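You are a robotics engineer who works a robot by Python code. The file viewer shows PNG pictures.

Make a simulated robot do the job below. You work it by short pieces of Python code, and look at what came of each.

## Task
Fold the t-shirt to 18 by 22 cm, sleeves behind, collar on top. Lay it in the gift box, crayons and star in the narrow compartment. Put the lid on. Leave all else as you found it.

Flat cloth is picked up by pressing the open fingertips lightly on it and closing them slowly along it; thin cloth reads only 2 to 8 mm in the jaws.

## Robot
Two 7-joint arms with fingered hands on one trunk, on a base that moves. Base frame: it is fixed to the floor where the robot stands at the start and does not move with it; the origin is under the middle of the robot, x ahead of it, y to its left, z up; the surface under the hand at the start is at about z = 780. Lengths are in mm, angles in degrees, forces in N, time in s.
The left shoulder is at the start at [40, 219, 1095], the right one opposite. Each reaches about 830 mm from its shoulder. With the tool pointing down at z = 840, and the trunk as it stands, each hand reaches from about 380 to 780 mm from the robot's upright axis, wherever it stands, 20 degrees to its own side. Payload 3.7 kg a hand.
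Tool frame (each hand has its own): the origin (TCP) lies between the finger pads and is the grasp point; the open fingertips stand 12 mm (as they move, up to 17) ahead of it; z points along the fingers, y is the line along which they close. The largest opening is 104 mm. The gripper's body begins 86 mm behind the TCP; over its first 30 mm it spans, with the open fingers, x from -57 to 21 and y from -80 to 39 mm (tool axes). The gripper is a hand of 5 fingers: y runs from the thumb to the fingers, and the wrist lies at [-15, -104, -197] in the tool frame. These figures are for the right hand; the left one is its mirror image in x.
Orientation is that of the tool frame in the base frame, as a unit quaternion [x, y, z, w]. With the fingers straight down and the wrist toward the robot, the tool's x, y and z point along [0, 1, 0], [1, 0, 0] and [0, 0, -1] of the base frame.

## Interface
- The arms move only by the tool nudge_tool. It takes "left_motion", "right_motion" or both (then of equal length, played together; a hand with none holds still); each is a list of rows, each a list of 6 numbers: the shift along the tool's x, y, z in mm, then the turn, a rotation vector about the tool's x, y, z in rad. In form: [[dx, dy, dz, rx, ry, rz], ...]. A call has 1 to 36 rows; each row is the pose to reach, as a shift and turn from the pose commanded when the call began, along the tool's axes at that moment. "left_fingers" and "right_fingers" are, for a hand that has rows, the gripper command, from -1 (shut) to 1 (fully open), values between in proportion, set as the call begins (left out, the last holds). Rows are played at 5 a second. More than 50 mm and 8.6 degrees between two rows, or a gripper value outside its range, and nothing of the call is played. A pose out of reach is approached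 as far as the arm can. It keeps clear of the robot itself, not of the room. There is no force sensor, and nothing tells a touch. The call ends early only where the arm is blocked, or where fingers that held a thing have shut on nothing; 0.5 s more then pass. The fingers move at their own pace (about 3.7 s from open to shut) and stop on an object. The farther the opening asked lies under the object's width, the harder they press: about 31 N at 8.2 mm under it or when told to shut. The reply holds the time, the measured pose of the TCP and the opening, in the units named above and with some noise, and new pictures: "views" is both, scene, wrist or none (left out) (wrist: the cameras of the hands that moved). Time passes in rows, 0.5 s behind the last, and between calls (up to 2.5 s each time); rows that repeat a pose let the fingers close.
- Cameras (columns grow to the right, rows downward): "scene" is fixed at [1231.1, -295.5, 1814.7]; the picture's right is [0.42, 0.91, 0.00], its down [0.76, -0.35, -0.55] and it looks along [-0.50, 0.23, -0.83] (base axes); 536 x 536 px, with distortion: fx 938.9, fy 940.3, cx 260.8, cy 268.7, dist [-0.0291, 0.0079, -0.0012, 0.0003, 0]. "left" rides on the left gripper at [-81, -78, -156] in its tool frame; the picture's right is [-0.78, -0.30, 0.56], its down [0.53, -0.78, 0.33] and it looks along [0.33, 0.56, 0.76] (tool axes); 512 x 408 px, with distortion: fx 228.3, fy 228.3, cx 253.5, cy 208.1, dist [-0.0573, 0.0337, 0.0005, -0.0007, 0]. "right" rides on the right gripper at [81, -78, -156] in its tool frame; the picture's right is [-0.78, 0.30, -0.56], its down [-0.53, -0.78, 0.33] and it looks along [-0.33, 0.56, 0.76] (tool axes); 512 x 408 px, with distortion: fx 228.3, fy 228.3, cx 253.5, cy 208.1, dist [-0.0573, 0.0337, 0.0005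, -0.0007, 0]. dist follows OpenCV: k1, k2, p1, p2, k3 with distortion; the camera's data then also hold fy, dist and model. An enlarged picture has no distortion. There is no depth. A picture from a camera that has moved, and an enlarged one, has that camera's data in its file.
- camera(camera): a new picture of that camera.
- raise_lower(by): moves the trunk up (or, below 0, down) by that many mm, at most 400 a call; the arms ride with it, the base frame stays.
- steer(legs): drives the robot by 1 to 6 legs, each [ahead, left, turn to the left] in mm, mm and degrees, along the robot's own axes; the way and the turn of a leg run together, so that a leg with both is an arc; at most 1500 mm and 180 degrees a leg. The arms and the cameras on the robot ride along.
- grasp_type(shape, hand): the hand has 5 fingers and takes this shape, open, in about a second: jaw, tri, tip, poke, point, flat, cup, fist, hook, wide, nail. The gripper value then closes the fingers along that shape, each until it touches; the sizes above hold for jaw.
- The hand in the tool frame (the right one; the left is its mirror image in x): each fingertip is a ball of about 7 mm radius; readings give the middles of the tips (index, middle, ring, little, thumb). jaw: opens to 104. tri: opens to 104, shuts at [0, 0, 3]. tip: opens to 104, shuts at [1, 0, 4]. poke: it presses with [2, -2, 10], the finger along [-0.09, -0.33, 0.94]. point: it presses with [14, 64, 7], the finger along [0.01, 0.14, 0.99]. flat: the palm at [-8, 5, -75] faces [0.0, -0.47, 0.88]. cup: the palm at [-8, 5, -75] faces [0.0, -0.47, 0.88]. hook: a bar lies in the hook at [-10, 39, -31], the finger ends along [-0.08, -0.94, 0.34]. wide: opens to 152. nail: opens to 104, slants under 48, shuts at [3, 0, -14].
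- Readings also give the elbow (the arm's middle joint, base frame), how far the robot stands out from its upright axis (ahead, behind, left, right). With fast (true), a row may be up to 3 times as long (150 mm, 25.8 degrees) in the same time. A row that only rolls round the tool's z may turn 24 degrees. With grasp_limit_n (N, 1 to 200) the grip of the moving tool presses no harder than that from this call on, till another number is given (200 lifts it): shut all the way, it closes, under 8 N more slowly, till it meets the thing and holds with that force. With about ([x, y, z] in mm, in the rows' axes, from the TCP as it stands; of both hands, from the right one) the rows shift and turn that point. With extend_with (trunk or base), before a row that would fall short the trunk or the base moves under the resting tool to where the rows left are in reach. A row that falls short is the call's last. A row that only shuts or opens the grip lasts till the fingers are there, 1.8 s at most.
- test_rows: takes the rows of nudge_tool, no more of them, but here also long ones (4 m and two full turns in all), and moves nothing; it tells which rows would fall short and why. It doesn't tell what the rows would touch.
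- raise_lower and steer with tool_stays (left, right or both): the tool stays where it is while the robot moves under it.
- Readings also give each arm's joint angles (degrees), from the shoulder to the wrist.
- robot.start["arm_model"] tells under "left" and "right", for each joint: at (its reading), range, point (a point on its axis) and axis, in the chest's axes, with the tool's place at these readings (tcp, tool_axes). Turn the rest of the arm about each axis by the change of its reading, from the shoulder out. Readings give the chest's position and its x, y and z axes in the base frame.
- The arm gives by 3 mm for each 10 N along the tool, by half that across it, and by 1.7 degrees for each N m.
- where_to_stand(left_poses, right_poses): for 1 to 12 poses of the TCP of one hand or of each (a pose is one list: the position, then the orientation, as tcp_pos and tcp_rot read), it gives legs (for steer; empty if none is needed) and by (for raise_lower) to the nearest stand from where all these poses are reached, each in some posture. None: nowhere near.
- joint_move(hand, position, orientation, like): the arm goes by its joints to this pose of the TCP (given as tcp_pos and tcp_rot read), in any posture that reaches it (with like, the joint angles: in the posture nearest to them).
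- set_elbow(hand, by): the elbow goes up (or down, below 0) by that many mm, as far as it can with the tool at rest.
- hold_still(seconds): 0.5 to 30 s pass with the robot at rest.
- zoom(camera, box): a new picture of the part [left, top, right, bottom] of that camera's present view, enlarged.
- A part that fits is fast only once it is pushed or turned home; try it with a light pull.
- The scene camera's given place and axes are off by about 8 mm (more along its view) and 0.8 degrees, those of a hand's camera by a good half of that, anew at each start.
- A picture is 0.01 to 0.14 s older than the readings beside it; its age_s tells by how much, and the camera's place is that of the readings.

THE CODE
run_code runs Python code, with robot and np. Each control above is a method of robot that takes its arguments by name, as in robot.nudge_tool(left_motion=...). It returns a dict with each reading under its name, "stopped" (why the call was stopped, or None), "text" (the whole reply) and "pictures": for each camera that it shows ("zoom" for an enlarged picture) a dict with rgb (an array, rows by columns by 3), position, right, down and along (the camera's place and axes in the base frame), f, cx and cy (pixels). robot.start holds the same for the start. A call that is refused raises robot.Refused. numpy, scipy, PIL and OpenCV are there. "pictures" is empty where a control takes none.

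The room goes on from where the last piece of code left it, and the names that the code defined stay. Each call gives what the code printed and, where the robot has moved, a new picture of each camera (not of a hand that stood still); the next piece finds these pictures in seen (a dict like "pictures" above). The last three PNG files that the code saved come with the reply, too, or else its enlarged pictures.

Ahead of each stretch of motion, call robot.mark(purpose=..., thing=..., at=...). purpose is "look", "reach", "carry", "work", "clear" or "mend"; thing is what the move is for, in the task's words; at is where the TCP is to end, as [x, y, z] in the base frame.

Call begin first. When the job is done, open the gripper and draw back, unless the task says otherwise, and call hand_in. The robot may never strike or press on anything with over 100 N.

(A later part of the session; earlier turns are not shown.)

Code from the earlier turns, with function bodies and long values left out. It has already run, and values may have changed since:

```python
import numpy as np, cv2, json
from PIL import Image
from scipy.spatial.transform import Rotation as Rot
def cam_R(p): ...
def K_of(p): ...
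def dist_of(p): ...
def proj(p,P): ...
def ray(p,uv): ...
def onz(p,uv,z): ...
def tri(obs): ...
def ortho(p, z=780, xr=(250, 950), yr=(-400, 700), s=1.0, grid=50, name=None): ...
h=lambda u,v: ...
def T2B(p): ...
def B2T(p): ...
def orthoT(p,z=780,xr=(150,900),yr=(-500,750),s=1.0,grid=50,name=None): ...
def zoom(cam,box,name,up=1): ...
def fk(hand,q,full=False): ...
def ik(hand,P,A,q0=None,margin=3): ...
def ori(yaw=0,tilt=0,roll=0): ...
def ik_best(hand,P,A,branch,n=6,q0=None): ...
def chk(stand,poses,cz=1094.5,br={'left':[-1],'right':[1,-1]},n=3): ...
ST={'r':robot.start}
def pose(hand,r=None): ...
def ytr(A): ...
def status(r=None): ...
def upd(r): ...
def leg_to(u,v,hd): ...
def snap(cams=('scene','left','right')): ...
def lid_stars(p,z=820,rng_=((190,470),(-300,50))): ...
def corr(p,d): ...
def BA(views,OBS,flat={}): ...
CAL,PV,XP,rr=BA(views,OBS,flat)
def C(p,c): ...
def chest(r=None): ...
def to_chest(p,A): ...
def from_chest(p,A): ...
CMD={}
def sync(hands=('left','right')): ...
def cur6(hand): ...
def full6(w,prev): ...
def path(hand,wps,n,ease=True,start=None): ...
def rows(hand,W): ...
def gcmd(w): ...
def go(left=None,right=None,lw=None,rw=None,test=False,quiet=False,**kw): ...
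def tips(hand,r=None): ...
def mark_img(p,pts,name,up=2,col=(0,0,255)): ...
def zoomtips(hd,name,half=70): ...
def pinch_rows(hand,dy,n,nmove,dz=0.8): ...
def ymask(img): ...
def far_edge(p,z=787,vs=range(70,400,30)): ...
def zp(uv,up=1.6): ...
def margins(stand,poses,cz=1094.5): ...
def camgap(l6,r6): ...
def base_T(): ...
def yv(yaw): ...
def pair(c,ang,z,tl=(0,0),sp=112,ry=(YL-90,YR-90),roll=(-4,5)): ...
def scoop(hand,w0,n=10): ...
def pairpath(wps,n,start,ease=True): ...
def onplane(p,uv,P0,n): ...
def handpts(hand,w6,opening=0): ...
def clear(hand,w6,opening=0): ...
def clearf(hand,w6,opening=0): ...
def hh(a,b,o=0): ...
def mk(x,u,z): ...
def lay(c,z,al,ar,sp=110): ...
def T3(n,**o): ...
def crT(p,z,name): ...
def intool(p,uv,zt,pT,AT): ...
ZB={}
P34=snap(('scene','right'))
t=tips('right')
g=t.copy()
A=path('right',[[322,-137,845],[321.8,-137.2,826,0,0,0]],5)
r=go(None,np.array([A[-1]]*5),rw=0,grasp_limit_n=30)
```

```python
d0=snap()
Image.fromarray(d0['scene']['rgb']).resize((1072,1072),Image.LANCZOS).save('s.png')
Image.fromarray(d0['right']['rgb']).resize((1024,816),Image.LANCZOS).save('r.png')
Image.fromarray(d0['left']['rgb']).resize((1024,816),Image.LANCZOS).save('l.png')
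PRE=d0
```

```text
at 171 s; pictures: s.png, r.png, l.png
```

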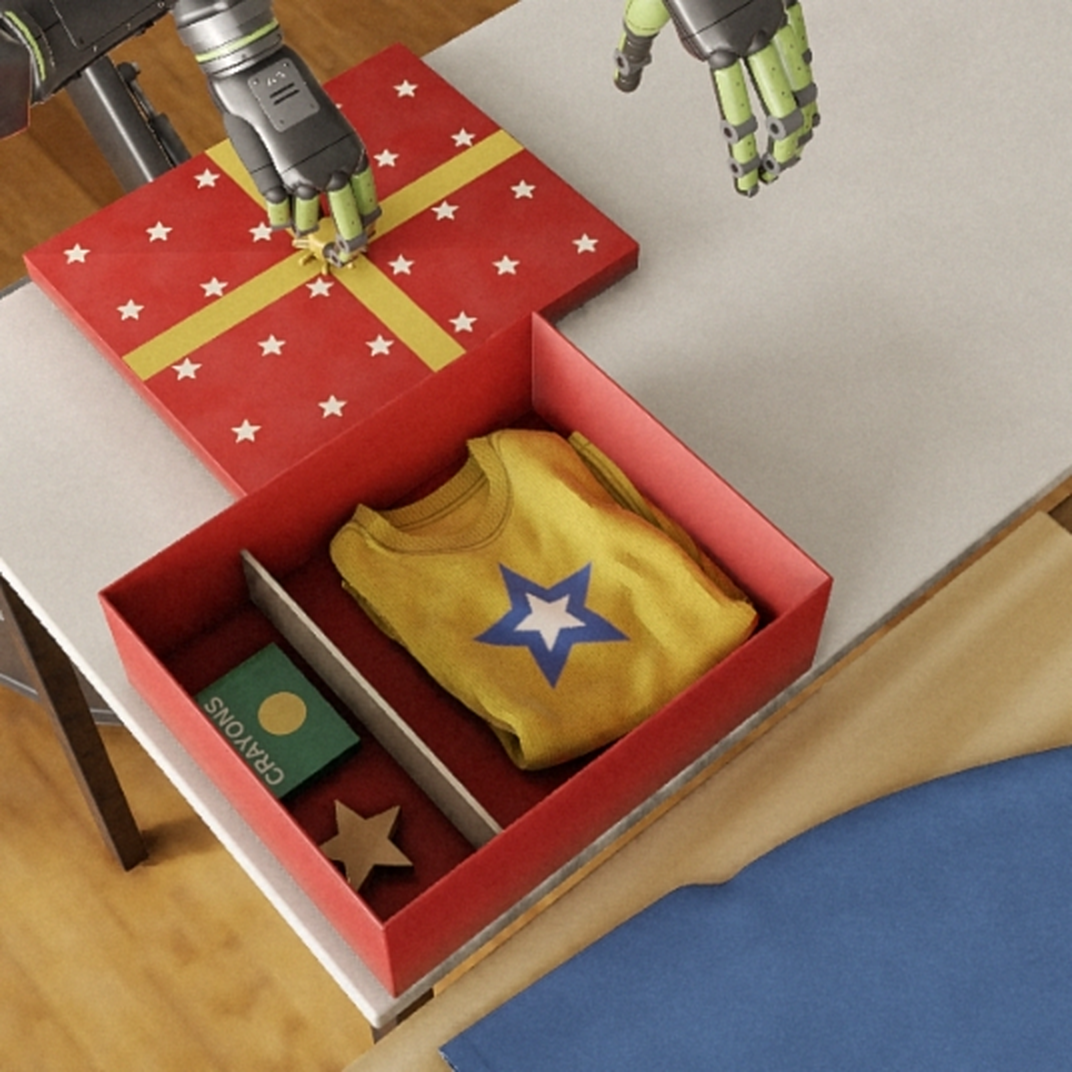

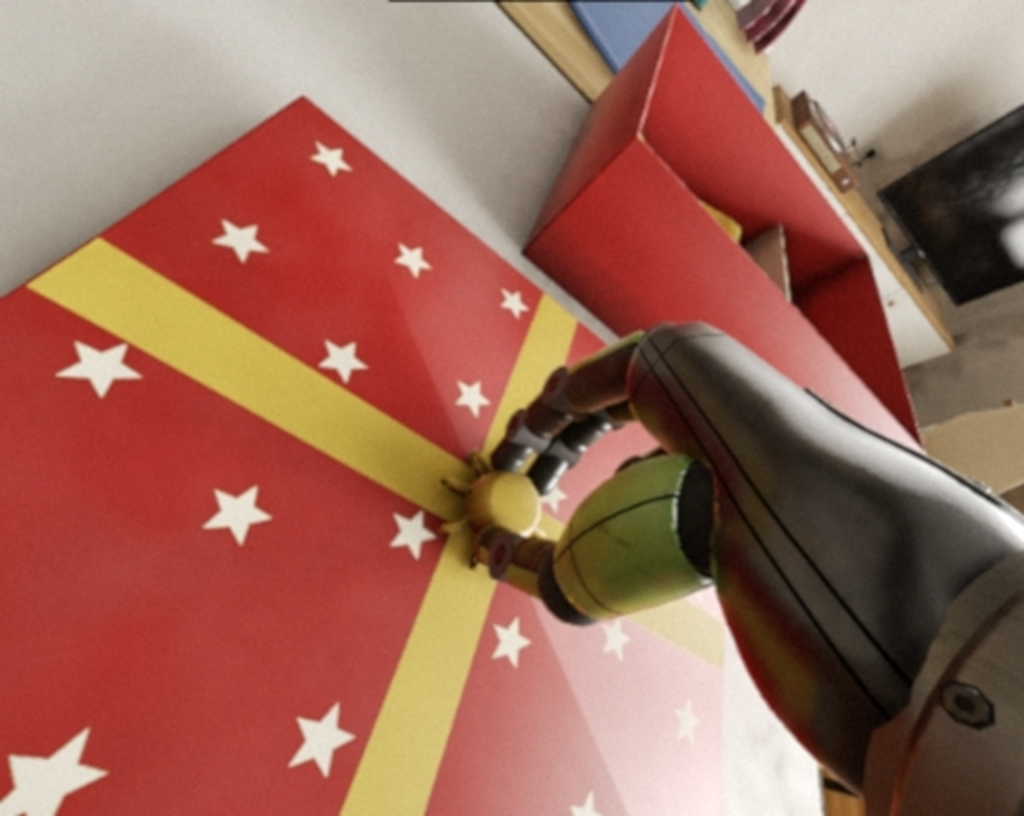

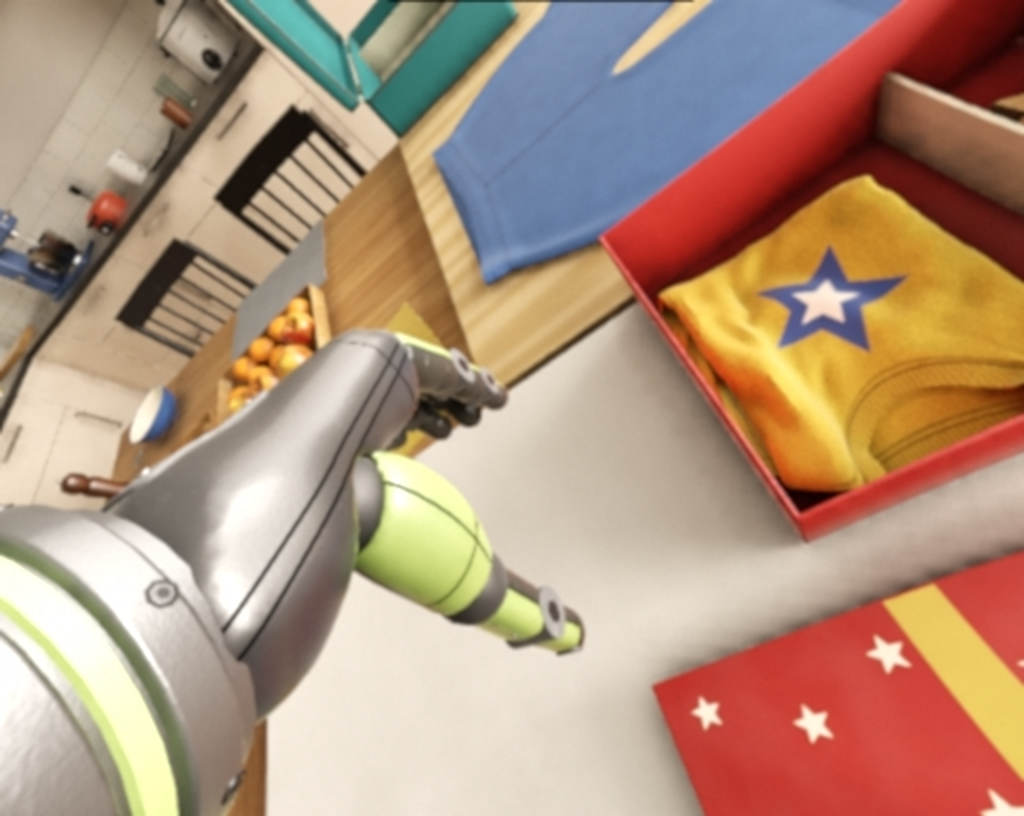

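```python
robot.mark(purpose='carry',thing='lid',at=T2B([642,-269,907]).tolist())
r=go(right=path('right',[[322,-137,862,0,0,0]],5))
d1=snap()
Image.fromarray(d1['scene']['rgb']).resize((1072,1072),Image.LANCZOS).save('s.png')
Image.fromarray(d1['right']['rgb']).resize((1024,816),Image.LANCZOS).save('r.png')
Image.fromarray(d1['left']['rgb']).resize((1024,816),Image.LANCZOS).save('l.png')
```

```text
right meas-cmd [ 0.1 -0.2 -0.4] [-0.1 -0.  -0.2]
t 173.4 stopped None | base [ -53.2 -170.6] 0.5 chest z 1091.9 out [680.0, 380.0, 420.0, 330.0]
  left [ 544.7  -10.3 1011.5] [ 0.8 -0.1 -0.1] w 93.4 q [78, 26, -48, 87, 46, -99, 41] elb [ 272.  179. 1046.]
  right [ 322.1 -137.2  861.6] [-0.1 -0.  -0.2] w 17.2 q [95, 11, -101, 123, -125, 94, -66] elb [ 303. -426. 1118.]
at 173 s; pictures: scene, right, s.png, r.png, l.png
```

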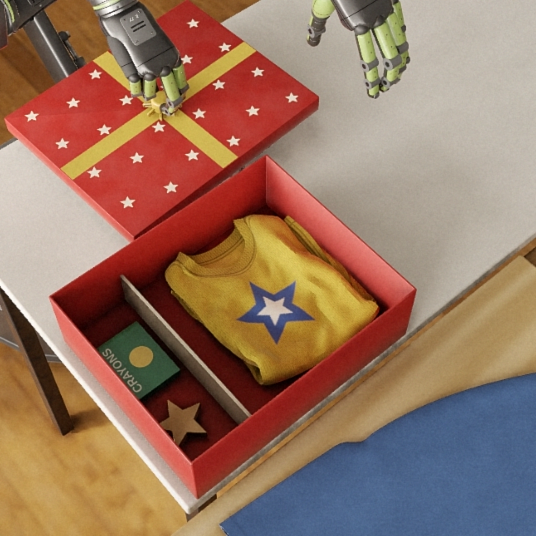

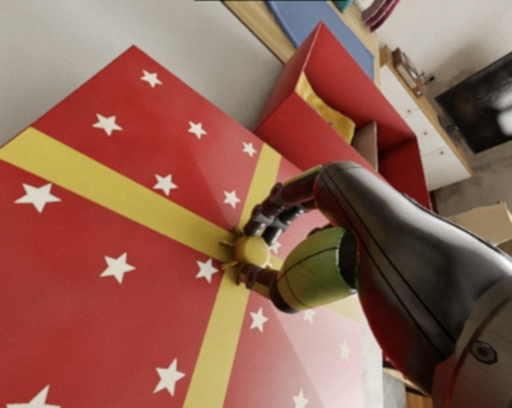

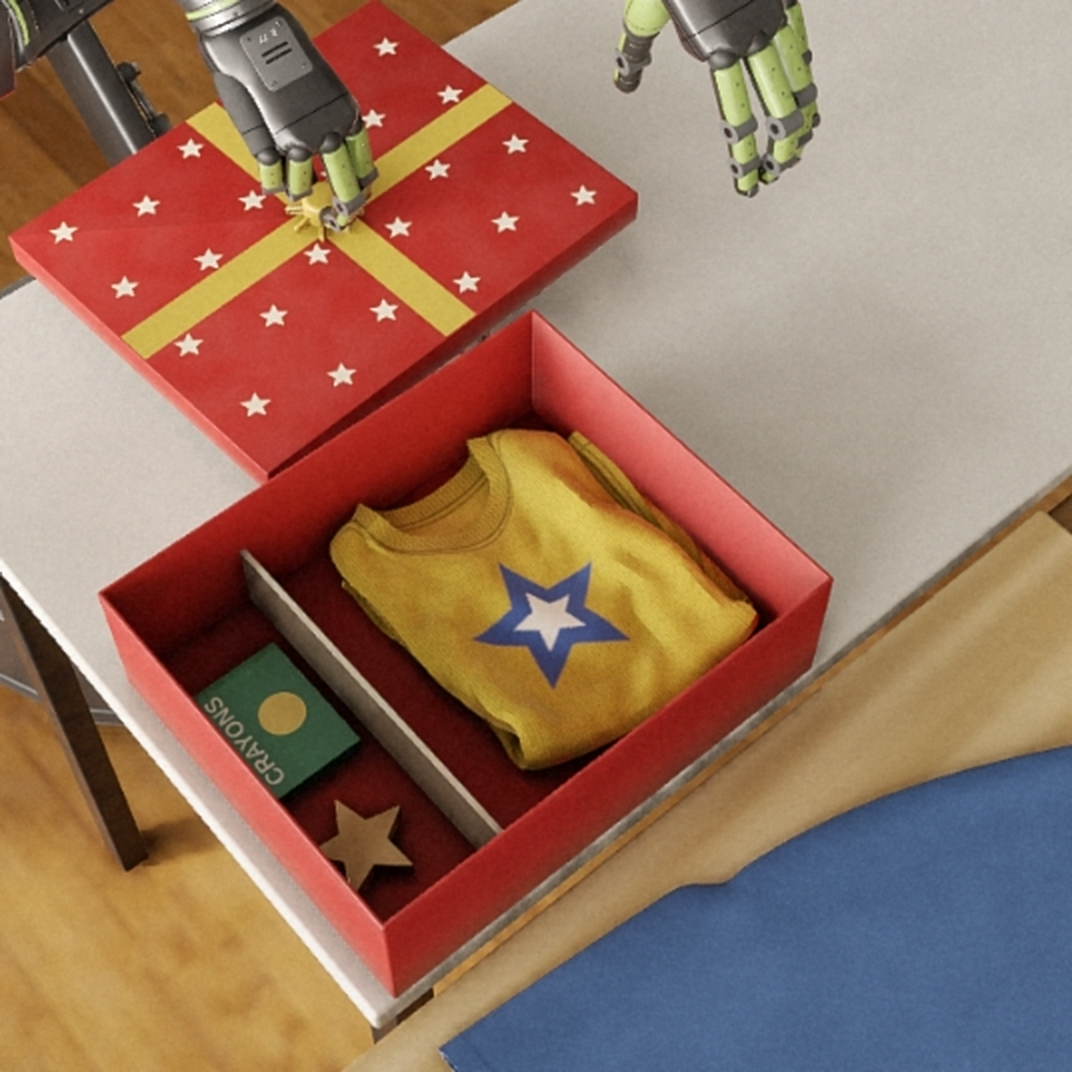

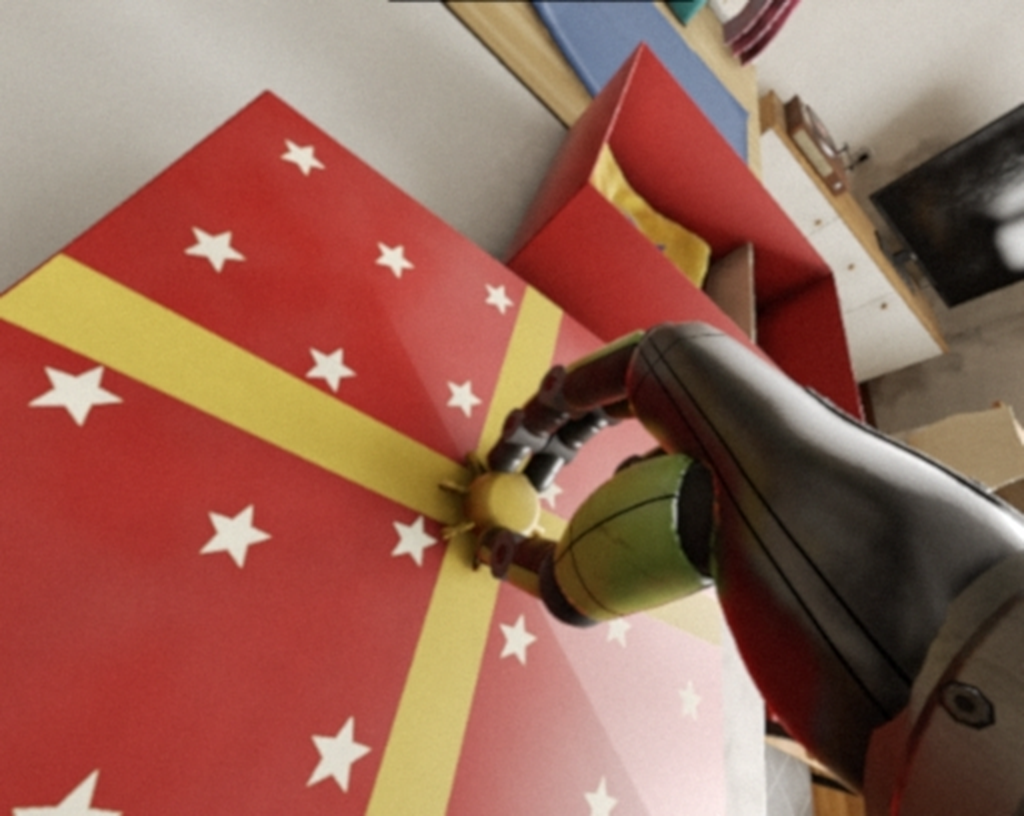

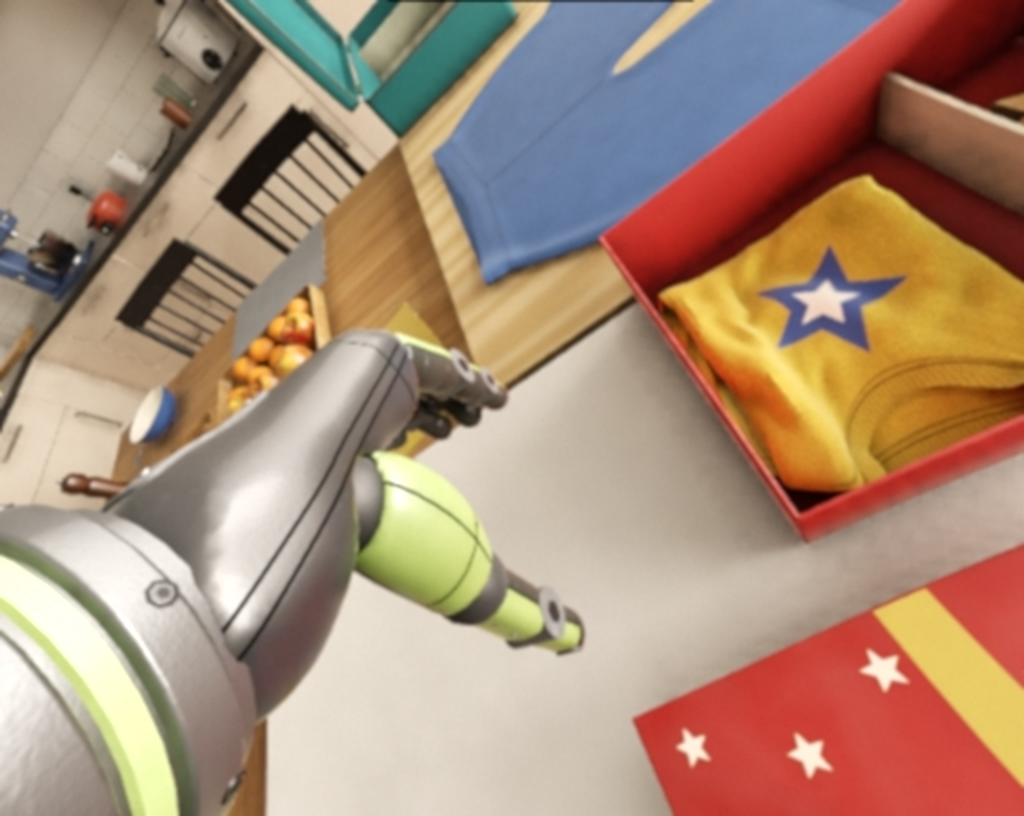

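```python
from scipy.optimize import least_squares
print(type(XP), len(XP)); print(XP if not isinstance(XP,dict) else {k:np.round(v,1).tolist() for k,v in XP.items()})
BIG=((-2000,2000),(-2000,2000))
for nm,d in (('pre',PRE),('now',d1)):
    for c in ('scene','right','left'):
        s=lid_stars(C(d[c],c),810.5 if nm=='pre' else 846,BIG)
        print(nm,c,len(s),[tuple(np.round(P[:2],1)) for _,P in s])
```

```text
<class 'dict'> 20
{'botNL': [511.4, -106.1, 788.7], 'cuffB': [683.2, 304.7, 785.8], 'cuffT': [738.4, 396.1, 785.8], 'divF': [776.4, -338.7, 843.2], 'hemF': [645.8, 57.6, 785.7], 'lidFL': [462.8, 35.0, 810.6], 'pit': [646.0, 317.9, 785.8], 'rimFL': [776.6, -103.2, 887.9], 'rimFR': [776.5, -430.0, 887.8], 'rimNL': [511.5, -106.0, 887.8], 'rimNR': [512.5, -433.5, 887.8], 's10': [370.4, -106.1, 810.5], 's11': [418.3, -49.4, 810.4], 's13': [439.6, -105.9, 810.5], 's14': [371.1, -218.9, 810.6], 's15': [419.0, -162.3, 810.6], 's16': [439.9, -218.4, 810.6], 's17': [419.3, -275.1, 810.6], 's8': [438.8, 7.4, 810.4], 'star': [611.9, 2.1, 793.5]}
pre scene 15 [(np.float64(230.1), np.float64(5.6)), (np.float64(278.2), np.float64(-50.5)), (np.float64(209.7), np.float64(-163.3)), (np.float64(367.5), np.float64(6.3)), (np.float64(230.7), np.float64(-219.5)), (np.float64(436.4), np.float64(6.5)), (np.float64(210.5), np.float64(-276.2)), (np.float64(368.0), np.float64(-106.3)), (np.float64(415.8), np.float64(-49.8)), (np.float64(278.8), np.float64(-275.6)), (np.float64(436.6), np.float64(-105.7)), (np.float64(368.2), np.float64(-218.9)), (np.float64(416.1), np.float64(-162.3)), (np.float64(436.9), np.float64(-218.5)), (np.float64(416.4), np.float64(-274.9))]
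pre right 11 [(np.float64(432.9), np.float64(4.9)), (np.float64(364.2), np.float64(4.6)), (np.float64(412.5), np.float64(-51.5)), (np.float64(433.4), np.float64(-107.4)), (np.float64(295.2), np.float64(4.4)), (np.float64(343.7), np.float64(-51.6)), (np.float64(364.8), np.float64(-107.9)), (np.float64(274.8), np.float64(-52.0)), (np.float64(295.3), np.float64(-108.0)), (np.float64(275.4), np.float64(-164.7)), (np.float64(226.9), np.float64(-108.5))]
pre left 3 [(np.float64(436.8), np.float64(-106.5)), (np.float64(436.0), np.float64(7.0)), (np.float64(415.5), np.float64(-50.0))]
now scene 15 [(np.float64(216.9), np.float64(-0.2)), (np.float64(356.5), np.float64(8.8)), (np.float64(210.1), np.float64(-171.3)), (np.float64(425.8), np.float64(13.2)), (np.float64(279.7), np.float64(-166.3)), (np.float64(236.0), np.float64(-226.5)), (np.float64(409.6), np.float64(-44.6)), (np.float64(365.8), np.float64(-104.4)), (np.float64(219.7), np.float64(-284.2)), (np.float64(435.1), np.float64(-99.6)), (np.float64(289.3), np.float64(-279.4)), (np.float64(418.8), np.float64(-157.4)), (np.float64(374.9), np.float64(-216.9)), (np.float64(444.1), np.float64(-212.3)), (np.float64(427.9), np.float64(-269.8))]
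now right 11 [(np.float64(421.5), np.float64(11.7)), (np.float64(354.0), np.float64(7.0)), (np.float64(404.9), np.float64(-45.8)), (np.float64(428.5), np.float64(-99.6)), (np.float64(337.4), np.float64(-50.8)), (np.float64(285.2), np.float64(2.3)), (np.float64(361.7), np.float64(-105.2)), (np.float64(268.6), np.float64(-56.1)), (np.float64(293.2), np.float64(-110.7)), (np.float64(277.1), np.float64(-168.7)), (np.float64(224.4), np.float64(-116.6))]
now left 3 [(np.float64(433.9), np.float64(-99.0)), (np.float64(425.1), np.float64(13.9)), (np.float64(408.6), np.float64(-44.3))]
at 173 s; pictures: none, as the robot has not moved
```

```python
LM=np.array([[ (-92.9 if j%2==0 else -113.4)+68.77*i, 140.8-56.32*j, 0] for j in range(6) for i in range(4)])
def lidT(x,P): return Rot.from_euler('zyx',x[3:6],degrees=True).apply(P)+x[:3]
def lid_obs(pics,x0):
    obs=[]
    for p,c in pics:
        pc=C(p,c); s=lid_stars(pc,x0[2],BIG)
        uvm=proj(pc,np.array([T2B(q) for q in lidT(np.array(x0,float),LM)]))
        W=lidT(np.array(x0,float),LM)
        for uv,P in s:
            dd=np.linalg.norm(W[:,:2]-P[:2],axis=1); k=dd.argmin()
            if dd[k]<20: obs.append((pc,np.array(uv),k,c))
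    return obs
def lid_fit(pics,x0,free=(0,1,2,3,4,5),verbose=True):
    x0=np.array(x0,float); obs=lid_obs(pics,x0); free=list(free)
    def full(y):
        x=x0.copy(); x[free]=y; return x
    def res(y):
        W=lidT(full(y),LM)
        return np.concatenate([proj(pc,T2B(W[k]))[0]-uv for pc,uv,k,c in obs])
    s=least_squares(res,x0[free],loss='soft_l1',f_scale=0.4)
    x=full(s.x)
    cov=np.linalg.pinv(s.jac.T@s.jac)*np.mean(s.fun**2)
    if verbose: print([c for _,c in pics],len(obs),'x',x.round(2),'rms',np.sqrt(np.mean(s.fun**2)).round(2),'sd',np.sqrt(np.diag(cov)).round(2))
    return x
print('pre')
for cs in (['scene'],['right'],['scene','left'],['scene','right','left']):
    lid_fit([(PRE[c],c) for c in cs],[323.5,-135,810.5,0,0,0])
print('now')
for cs in (['scene'],['right'],['scene','left'],['scene','right','left']):
    lid_fit([(d1[c],c) for c in cs],[322,-135,846,3.8,0,0])
```

```text
pre
['scene'] 15 x [ 3.2396e+02 -1.3516e+02  8.1137e+02  2.7000e-01 -8.0000e-02 -1.7000e-01] rms 0.07 sd [0.19 0.12 0.24 0.02 0.03 0.03]
['right'] 11 x [ 3.1985e+02 -1.3628e+02  8.1060e+02  2.2000e-01 -5.0000e-02 -4.0000e-02] rms 0.15 sd [0.05 0.05 0.15 0.03 0.07 0.1 ]
['scene', 'left'] 18 x [ 3.2330e+02 -1.3481e+02  8.1058e+02  2.7000e-01 -5.0000e-02 -1.2000e-01] rms 0.13 sd [0.11 0.09 0.16 0.03 0.05 0.05]
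['scene', 'right', 'left'] 29 x [ 3.2191e+02 -1.3524e+02  8.0950e+02  4.8000e-01  1.3000e-01 -3.7000e-01] rms 1.16 sd [0.73 0.53 0.65 0.29 0.44 0.42]
now
['scene'] 15 x [ 3.2334e+02 -1.3578e+02  8.4659e+02  4.3200e+00  9.9000e-01  4.1000e-01] rms 0.07 sd [0.18 0.11 0.22 0.02 0.03 0.03]
['right'] 11 x [ 3.1937e+02 -1.3694e+02  8.4601e+02  4.3000e+00  1.0300e+00  5.5000e-01] rms 0.15 sd [0.05 0.04 0.14 0.03 0.07 0.09]
['scene', 'left'] 18 x [ 3.2257e+02 -1.3536e+02  8.4571e+02  4.3300e+00  1.0300e+00  4.6000e-01] rms 0.15 sd [0.13 0.1  0.19 0.03 0.06 0.06]
['scene', 'right', 'left'] 29 x [ 3.2149e+02 -1.3586e+02  8.4493e+02  4.5500e+00  1.2000e+00  1.7000e-01] rms 1.21 sd [0.72 0.51 0.64 0.27 0.46 0.41]
at 173 s; pictures: none, as the robot has not moved
```

```python
def hand_for(xdes,xnow,hp=None):
    p,A=hp if hp is not None else CMD['right']
    Rd=Rot.from_euler('zyx',xdes[3:6],degrees=True).as_matrix(); Rn=Rot.from_euler('zyx',xnow[3:6],degrees=True).as_matrix()
    D=Rd@Rn.T
    return np.r_[np.array(xdes[:3])+D@(p-np.array(xnow[:3])), ytr(D@A)]
xnow=np.array([322.6,-135.4,845.7,4.32,1.03,0.48])
xdes=np.array([644.2,-268.2,930,0.35,0,0])
h=hand_for(xdes,xnow); print(h.round(2))
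c0=cur6('right')
def mix(f): return list(c0[3:]+(h[3:]-c0[3:])*f)
W=path('right',[[325,-138,915]+mix(.25),[352,-149,952]+mix(.5),[430,-181,962]+mix(.8),[590,-247,960]+mix(1),list(h)],19)
print(W.round(1))
print(np.linalg.norm(np.diff(np.vstack([c0,W])[:,:3],axis=0),axis=1).round())
go(right=W,test=True)
```

```text
[ 6.4321e+02 -2.6960e+02  9.4630e+02 -3.9700e+00  1.0300e+00 -4.8000e-01]
[[ 3.222e+02 -1.371e+02  8.757e+02 -2.000e-01  1.000e-01 -0.000e+00]
 [ 3.229e+02 -1.373e+02  8.919e+02 -5.000e-01  1.000e-01 -1.000e-01]
 [ 3.244e+02 -1.378e+02  9.095e+02 -9.000e-01  2.000e-01 -1.000e-01]
 [ 3.298e+02 -1.399e+02  9.290e+02 -1.300e+00  3.000e-01 -2.000e-01]
 [ 3.451e+02 -1.462e+02  9.481e+02 -1.800e+00  5.000e-01 -2.000e-01]
 [ 3.635e+02 -1.537e+02  9.551e+02 -2.200e+00  6.000e-01 -3.000e-01]
 [ 3.870e+02 -1.633e+02  9.591e+02 -2.700e+00  7.000e-01 -3.000e-01]
 [ 4.134e+02 -1.742e+02  9.615e+02 -3.000e+00  8.000e-01 -4.000e-01]
 [ 4.392e+02 -1.848e+02  9.620e+02 -3.200e+00  8.000e-01 -4.000e-01]
 [ 4.646e+02 -1.952e+02  9.619e+02 -3.400e+00  9.000e-01 -4.000e-01]
 [ 4.900e+02 -2.056e+02  9.618e+02 -3.600e+00  9.000e-01 -4.000e-01]
 [ 5.148e+02 -2.158e+02  9.615e+02 -3.800e+00  1.000e+00 -5.000e-01]
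 [ 5.388e+02 -2.257e+02  9.612e+02 -3.900e+00  1.000e+00 -5.000e-01]
 [ 5.614e+02 -2.351e+02  9.607e+02 -3.900e+00  1.000e+00 -5.000e-01]
 [ 5.823e+02 -2.438e+02  9.602e+02 -4.000e+00  1.000e+00 -5.000e-01]
 [ 6.013e+02 -2.517e+02  9.588e+02 -4.000e+00  1.000e+00 -5.000e-01]
 [ 6.179e+02 -2.588e+02  9.547e+02 -4.000e+00  1.000e+00 -5.000e-01]
 [ 6.319e+02 -2.648e+02  9.501e+02 -4.000e+00  1.000e+00 -5.000e-01]
 [ 6.432e+02 -2.696e+02  9.463e+02 -4.000e+00  1.000e+00 -5.000e-01]]
[14. 16. 18. 20. 25. 21. 26. 29. 28. 27. 27. 27. 26. 24. 23. 21. 18. 16.
 13.]
every row is in reach
right fingertips at the last pose, as now bent (base frame): [[706.0, -78.0, 943.0], [710.0, -95.0, 942.0], [692.0, -115.0, 1012.0], [693.0, -127.0, 1017.0], [674.0, -94.0, 942.0]]
at 173 s; pictures: scene
```

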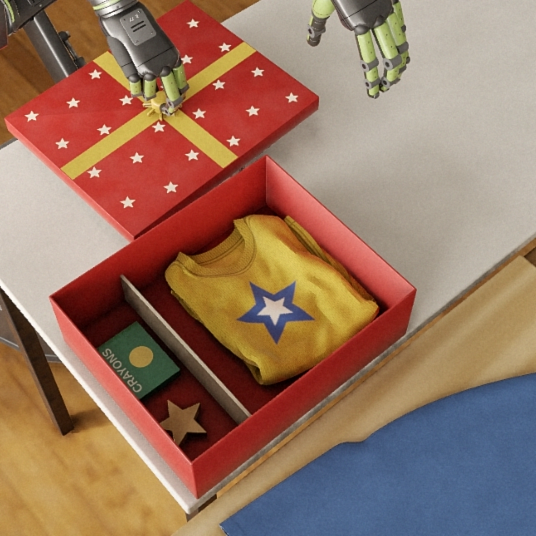

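```python
np.set_printoptions(suppress=True)
r=go(right=W)
d2=snap()
Image.fromarray(d2['scene']['rgb']).resize((1072,1072),Image.LANCZOS).save('s.png')
Image.fromarray(d2['right']['rgb']).resize((1024,816),Image.LANCZOS).save('r.png')
Image.fromarray(d2['left']['rgb']).resize((1024,816),Image.LANCZOS).save('l.png')
for cs in (['scene'],['right'],['left'],['scene','left']):
    try: lid_fit([(d2[c],c) for c in cs],xdes)
    except Exception as e: print(cs,e)
```

```text
right meas-cmd [ 0.6 -0.3 -1.1] [ 0.1 -0.  -0.2]
t 177.8 stopped None | base [ -53.2 -170.6] 0.5 chest z 1092.1 out [750.0, 380.0, 420.0, 360.0]
  left [ 544.6  -10.8 1011.7] [ 0.8 -0.   0. ] w 93.4 q [78, 26, -48, 88, 46, -99, 41] elb [ 271.  181. 1046.]
  right [ 643.8 -269.9  945.2] [-3.8  1.  -0.7] w 17.2 q [97, 16, -94, 56, -112, 66, -130] elb [ 298. -453. 1129.]
['scene'] 16 x [ 641.16 -268.6   930.32   -2.77   -0.31   -0.14] rms 0.07 sd [0.08 0.07 0.16 0.01 0.03 0.03]
['right'] 11 x [ 641.35 -268.89  929.58   -2.76   -0.42    0.17] rms 0.17 sd [0.06 0.05 0.16 0.03 0.08 0.11]
['left'] 9 x [ 641.8  -267.96  930.45   -2.52   -0.31    0.36] rms 0.13 sd [0.16 0.1  0.24 0.03 0.08 0.1 ]
['scene', 'left'] 25 x [ 641.34 -268.48  930.47   -2.79   -0.26   -0.06] rms 0.33 sd [0.12 0.09 0.17 0.04 0.1  0.11]
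at 178 s; pictures: scene, right, s.png, r.png, l.png
```

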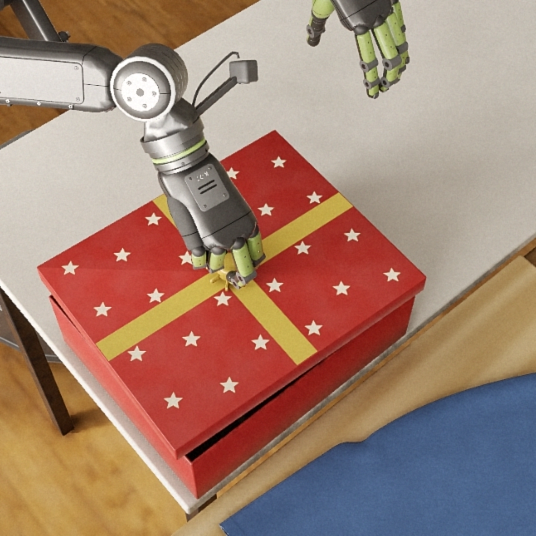

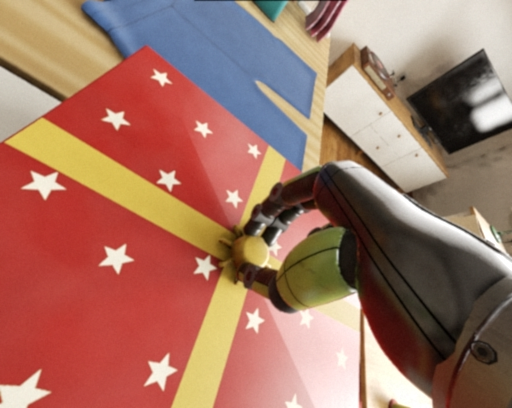

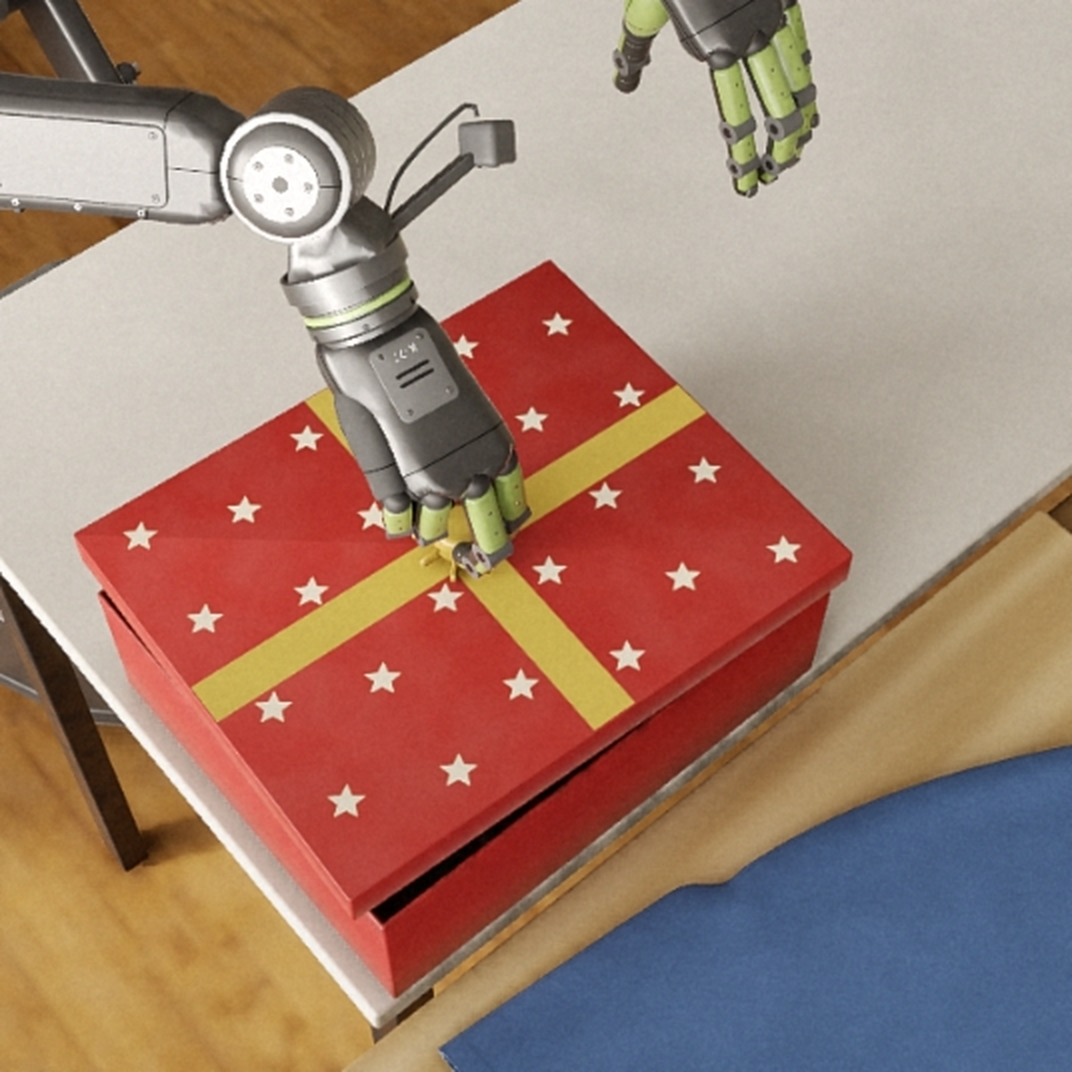

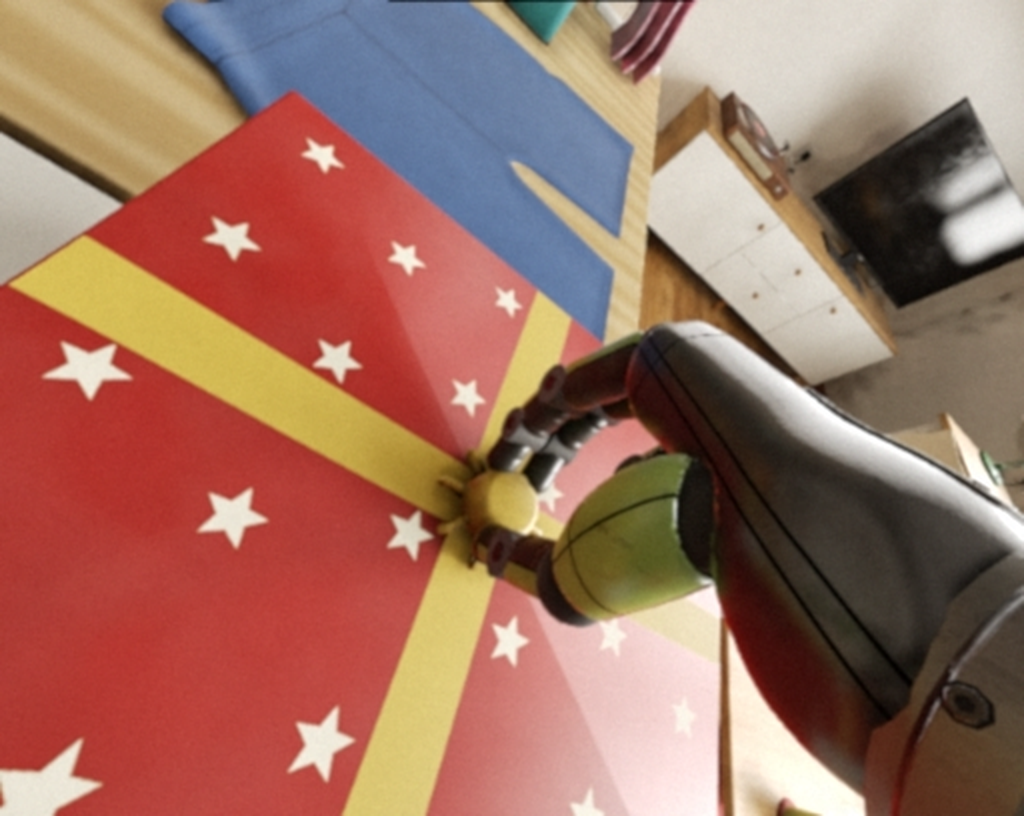

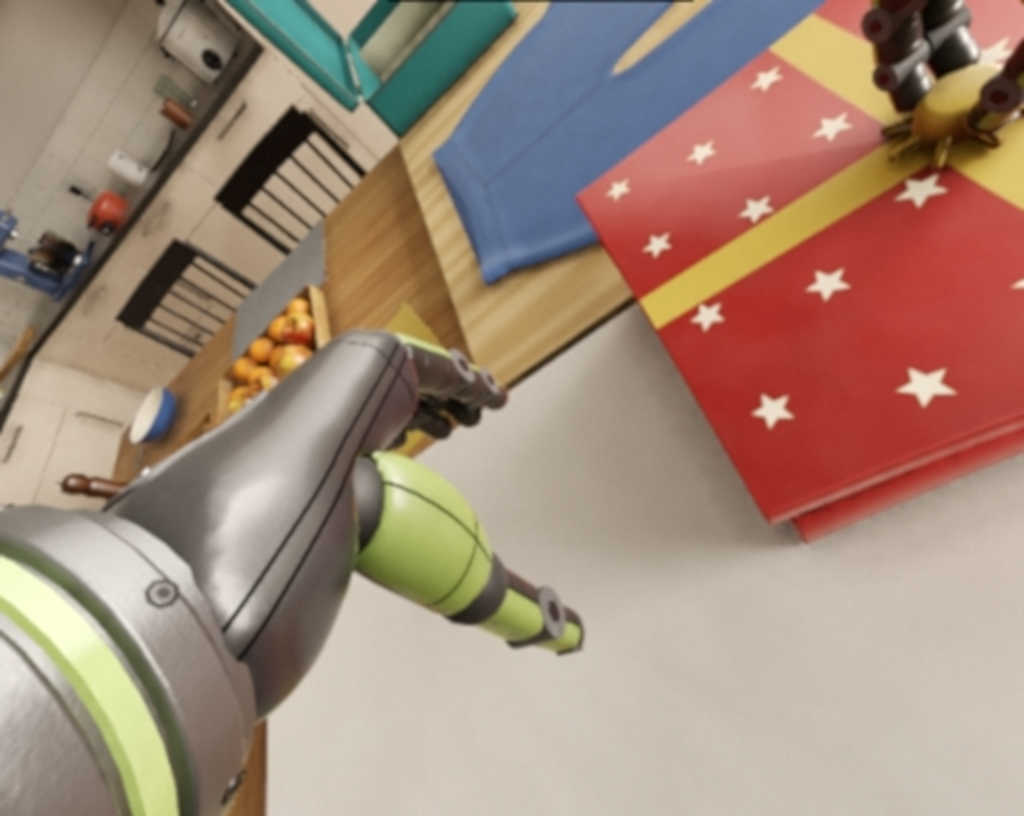

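```python
import time
for i in range(4):
    rr=robot.camera(camera='right'); p=rr['pictures']['right']
    print(rr.get('t'),p.get('age_s'),end=' ')
    lid_fit([(p,'right')],[641.2,-268.6,930,-2.7,0,0])
    time.sleep(0.5)
p=robot.camera(camera='scene')['pictures']['scene']
lid_fit([(p,'scene')],[641.2,-268.6,930,-2.7,0,0])
```

```text
None 0.074 ['right'] 11 x [ 641.35 -268.89  929.58   -2.76   -0.42    0.17] rms 0.16 sd [0.05 0.05 0.15 0.03 0.07 0.1 ]
None 0.074 ['right'] 11 x [ 641.34 -268.9   929.57   -2.76   -0.42    0.18] rms 0.16 sd [0.05 0.05 0.16 0.03 0.07 0.1 ]
None 0.074 ['right'] 11 x [ 641.35 -268.89  929.58   -2.76   -0.42    0.17] rms 0.16 sd [0.05 0.05 0.15 0.03 0.07 0.1 ]
None 0.074 ['right'] 11 x [ 641.35 -268.89  929.57   -2.76   -0.42    0.18] rms 0.16 sd [0.05 0.05 0.15 0.03 0.07 0.1 ]
['scene'] 16 x [ 641.16 -268.59  930.31   -2.77   -0.32   -0.14] rms 0.07 sd [0.09 0.07 0.16 0.01 0.03 0.03]
at 178 s; pictures: none, as the robot has not moved
```

```python
xnow=np.array([641.3,-268.5,930.4,-2.77,-0.3,0.0])
xdes=np.array([644.2,-268.2,923.5,0.35,0,0])
h=hand_for(xdes,xnow); print(h.round(2))
r=go(right=path('right',[list(h)],6))
d3=snap()
Image.fromarray(d3['scene']['rgb']).resize((1072,1072),Image.LANCZOS).save('s.png')
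Image.fromarray(d3['left']['rgb']).resize((1024,816),Image.LANCZOS).save('l.png')
for cs in (['scene'],['right'],['left'],['scene','left']):
    try: lid_fit([(d3[c],c) for c in cs],xdes)
    except Exception as e: print(cs,e)
```

```text
[ 646.25 -269.19  939.39   -0.85    0.73   -0.5 ]
right meas-cmd [ 0.7 -0.8 -1.1] [-0.2 -0.  -0.2]
t 179.9 stopped None | base [ -53.2 -170.6] 0.5 chest z 1092.1 out [760.0, 380.0, 420.0, 350.0]
  left [ 544.7  -10.8 1011.5] [ 0.8 -0.1 -0.1] w 93.4 q [78, 26, -48, 88, 46, -99, 41] elb [ 272.  181. 1046.]
  right [ 647.  -270.   938.3] [-1.1  0.7 -0.7] w 17.5 q [96, 16, -93, 55, -111, 65, -134] elb [ 298. -452. 1124.]
['scene'] 16 x [ 644.37 -268.94  923.58   -4.86    0.17   -0.35] rms 0.07 sd [0.09 0.07 0.17 0.01 0.03 0.03]
['right'] 11 x [ 644.47 -269.02  922.57   -4.82    0.13    0.01] rms 0.17 sd [0.06 0.05 0.17 0.03 0.08 0.11]
['left'] 9 x [ 645.18 -268.36  923.12   -4.65    0.12    0.15] rms 0.11 sd [0.16 0.09 0.24 0.03 0.08 0.1 ]
['scene', 'left'] 25 x [ 644.46 -268.72  923.51   -4.91    0.23   -0.23] rms 0.32 sd [0.12 0.09 0.18 0.05 0.1  0.12]
at 180 s; pictures: scene, right, s.png, l.png
```

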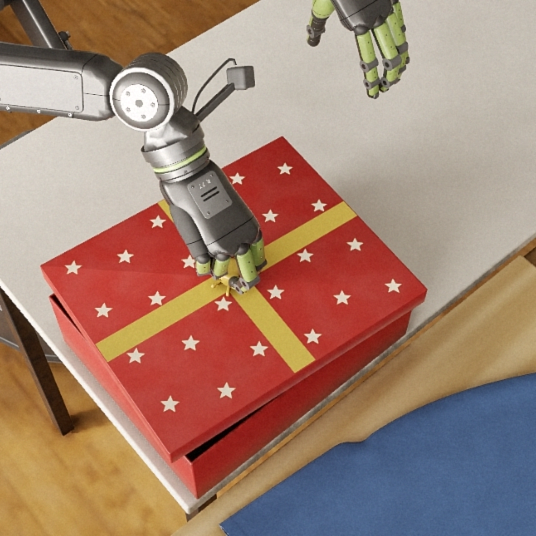

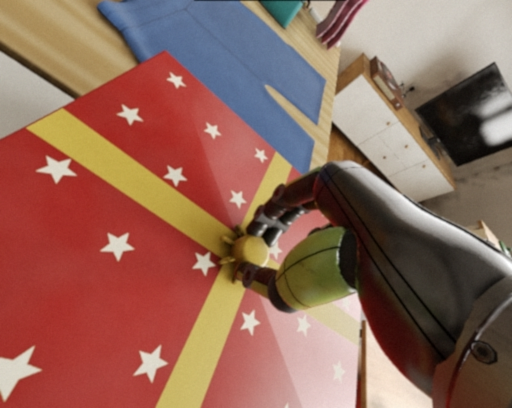

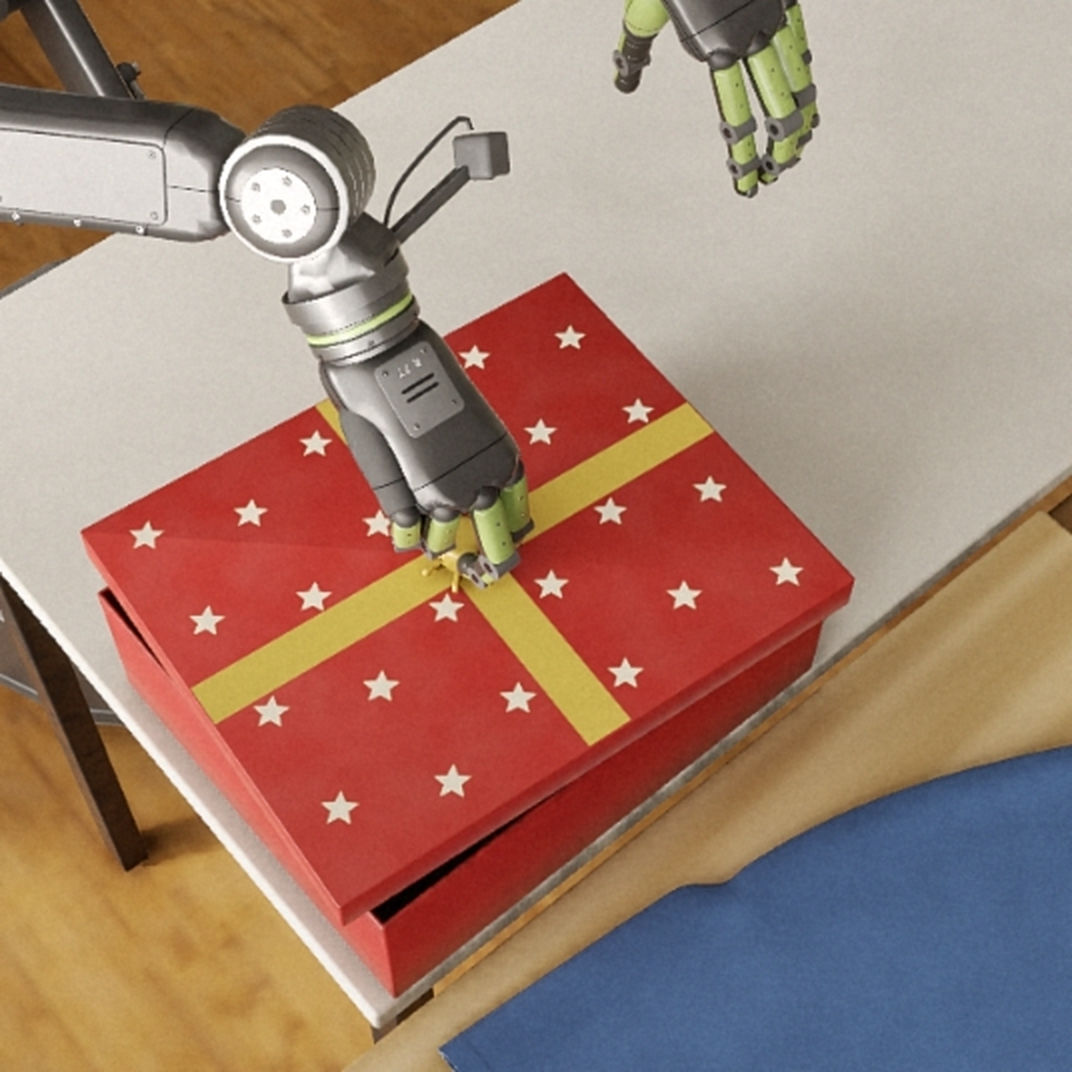

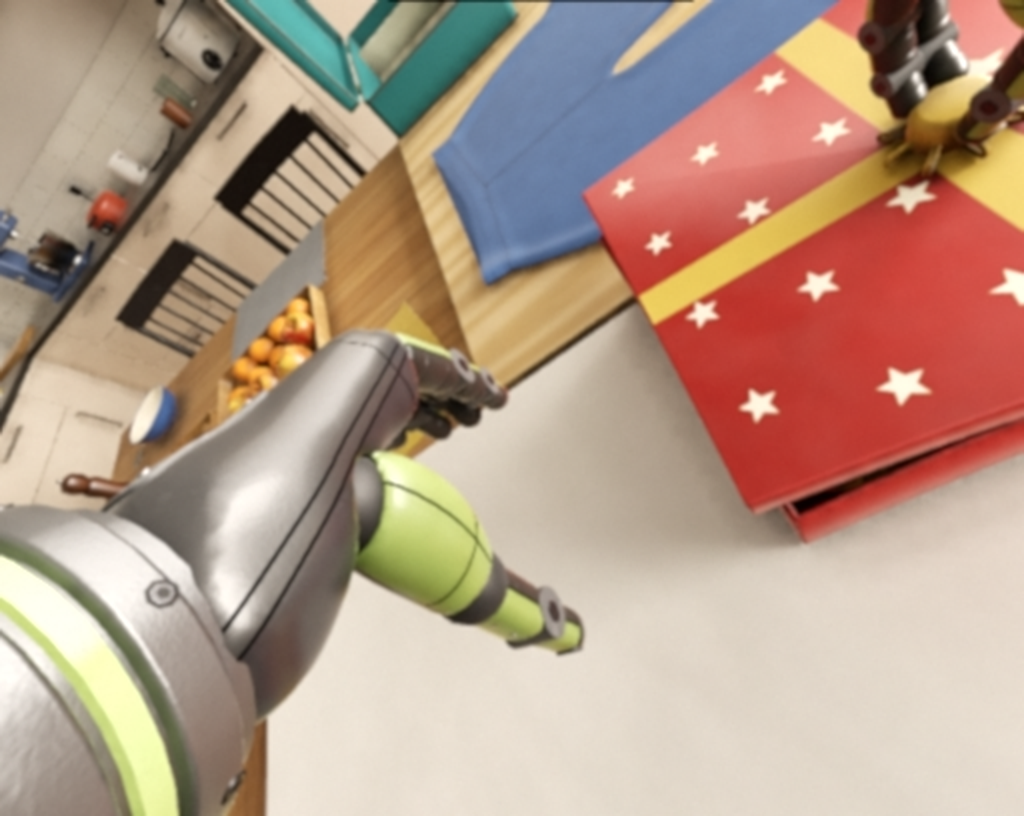

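```python
LOG=[]
def meas(x0,verbose=False):
    p=robot.camera(camera='right')['pictures']['right']
    x=lid_fit([(p,'right')],x0,verbose=verbose); return x,p.get('age_s')
x=np.array([644.4,-269,922.6,-4.8,0,0])
x,a=meas(x); print(ST['r']['t'],a,x.round(2))
for i in range(3):
    r=upd(robot.hold_still(seconds=0.5))
    x,a=meas(x); print(r['t'],a,x.round(2),r['right_grip_width'],ytr(pose('right')[1]).round(2))
```

```text
179.9 0.078 [ 644.47 -269.02  922.58   -4.82    0.14    0.01]
180.4 0.089 [ 644.39 -269.01  922.73   -4.8     0.15   -0.11] 17.8 [-1.08  0.72 -0.74]
180.9 0.066 [ 644.5  -269.13  922.76   -4.55    0.44   -0.08] 17.5 [-1.08  0.72 -0.74]
181.4 0.077 [ 643.78 -268.87  922.78   -3.04    0.4    -0.17] 17.5 [-1.08  0.72 -0.74]
at 181 s; pictures: scene
```

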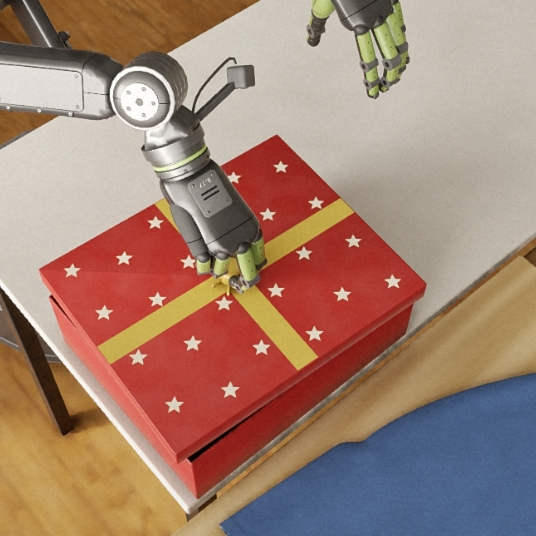

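```python
def meas2(x0,verbose=True):
    d=snap(('scene','right'))
    xs=lid_fit([(d['scene'],'scene')],x0,verbose=False); xr=lid_fit([(d['right'],'right')],x0,verbose=False)
    x=(xs+xr)/2
    if verbose: print('t',ST['r']['t'],'scene',xs.round(2),'right',xr.round(2),'ages',d['scene'].get('age_s'),d['right'].get('age_s'))
    return x,d
xnow,d=meas2([644,-268.9,923,-3,0,0])
xdes=np.array([644.2,-268.3,919.6,0.35,0,0])
h=hand_for(xdes,xnow); print(h.round(2))
r=go(right=path('right',[list(h)],4),grasp_limit_n=200)
xnow,d=meas2(xdes)
```

```text
t 181.4 scene [ 643.61 -268.57  923.88   -3.1     0.42   -0.55] right [ 643.78 -268.86  922.8    -3.05    0.41   -0.18] ages 0.076 0.077
[ 646.67 -268.72  935.67    2.57    1.14   -0.13]
right meas-cmd [ 0.1 -0.3 -0.3] [-0.   0.1 -0.1]
t 182.5 stopped None | base [ -53.2 -170.6] 0.5 chest z 1092.1 out [760.0, 380.0, 420.0, 360.0]
  left [ 544.5  -10.9 1011.7] [ 0.8 -0.1 -0.1] w 93.4 q [78, 26, -48, 88, 46, -99, 41] elb [ 272.  180. 1046.]
  right [ 646.7 -269.   935.4] [ 2.5  1.3 -0.2] w 17.5 q [95, 17, -92, 56, -111, 62, -137] elb [ 297. -460. 1120.]
t 182.5 scene [ 643.58 -266.99  920.03    0.28    0.38    0.74] right [ 643.65 -267.32  919.08    0.31    0.33    1.11] ages 0.081 0.083
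at 183 s; pictures: scene, right
```

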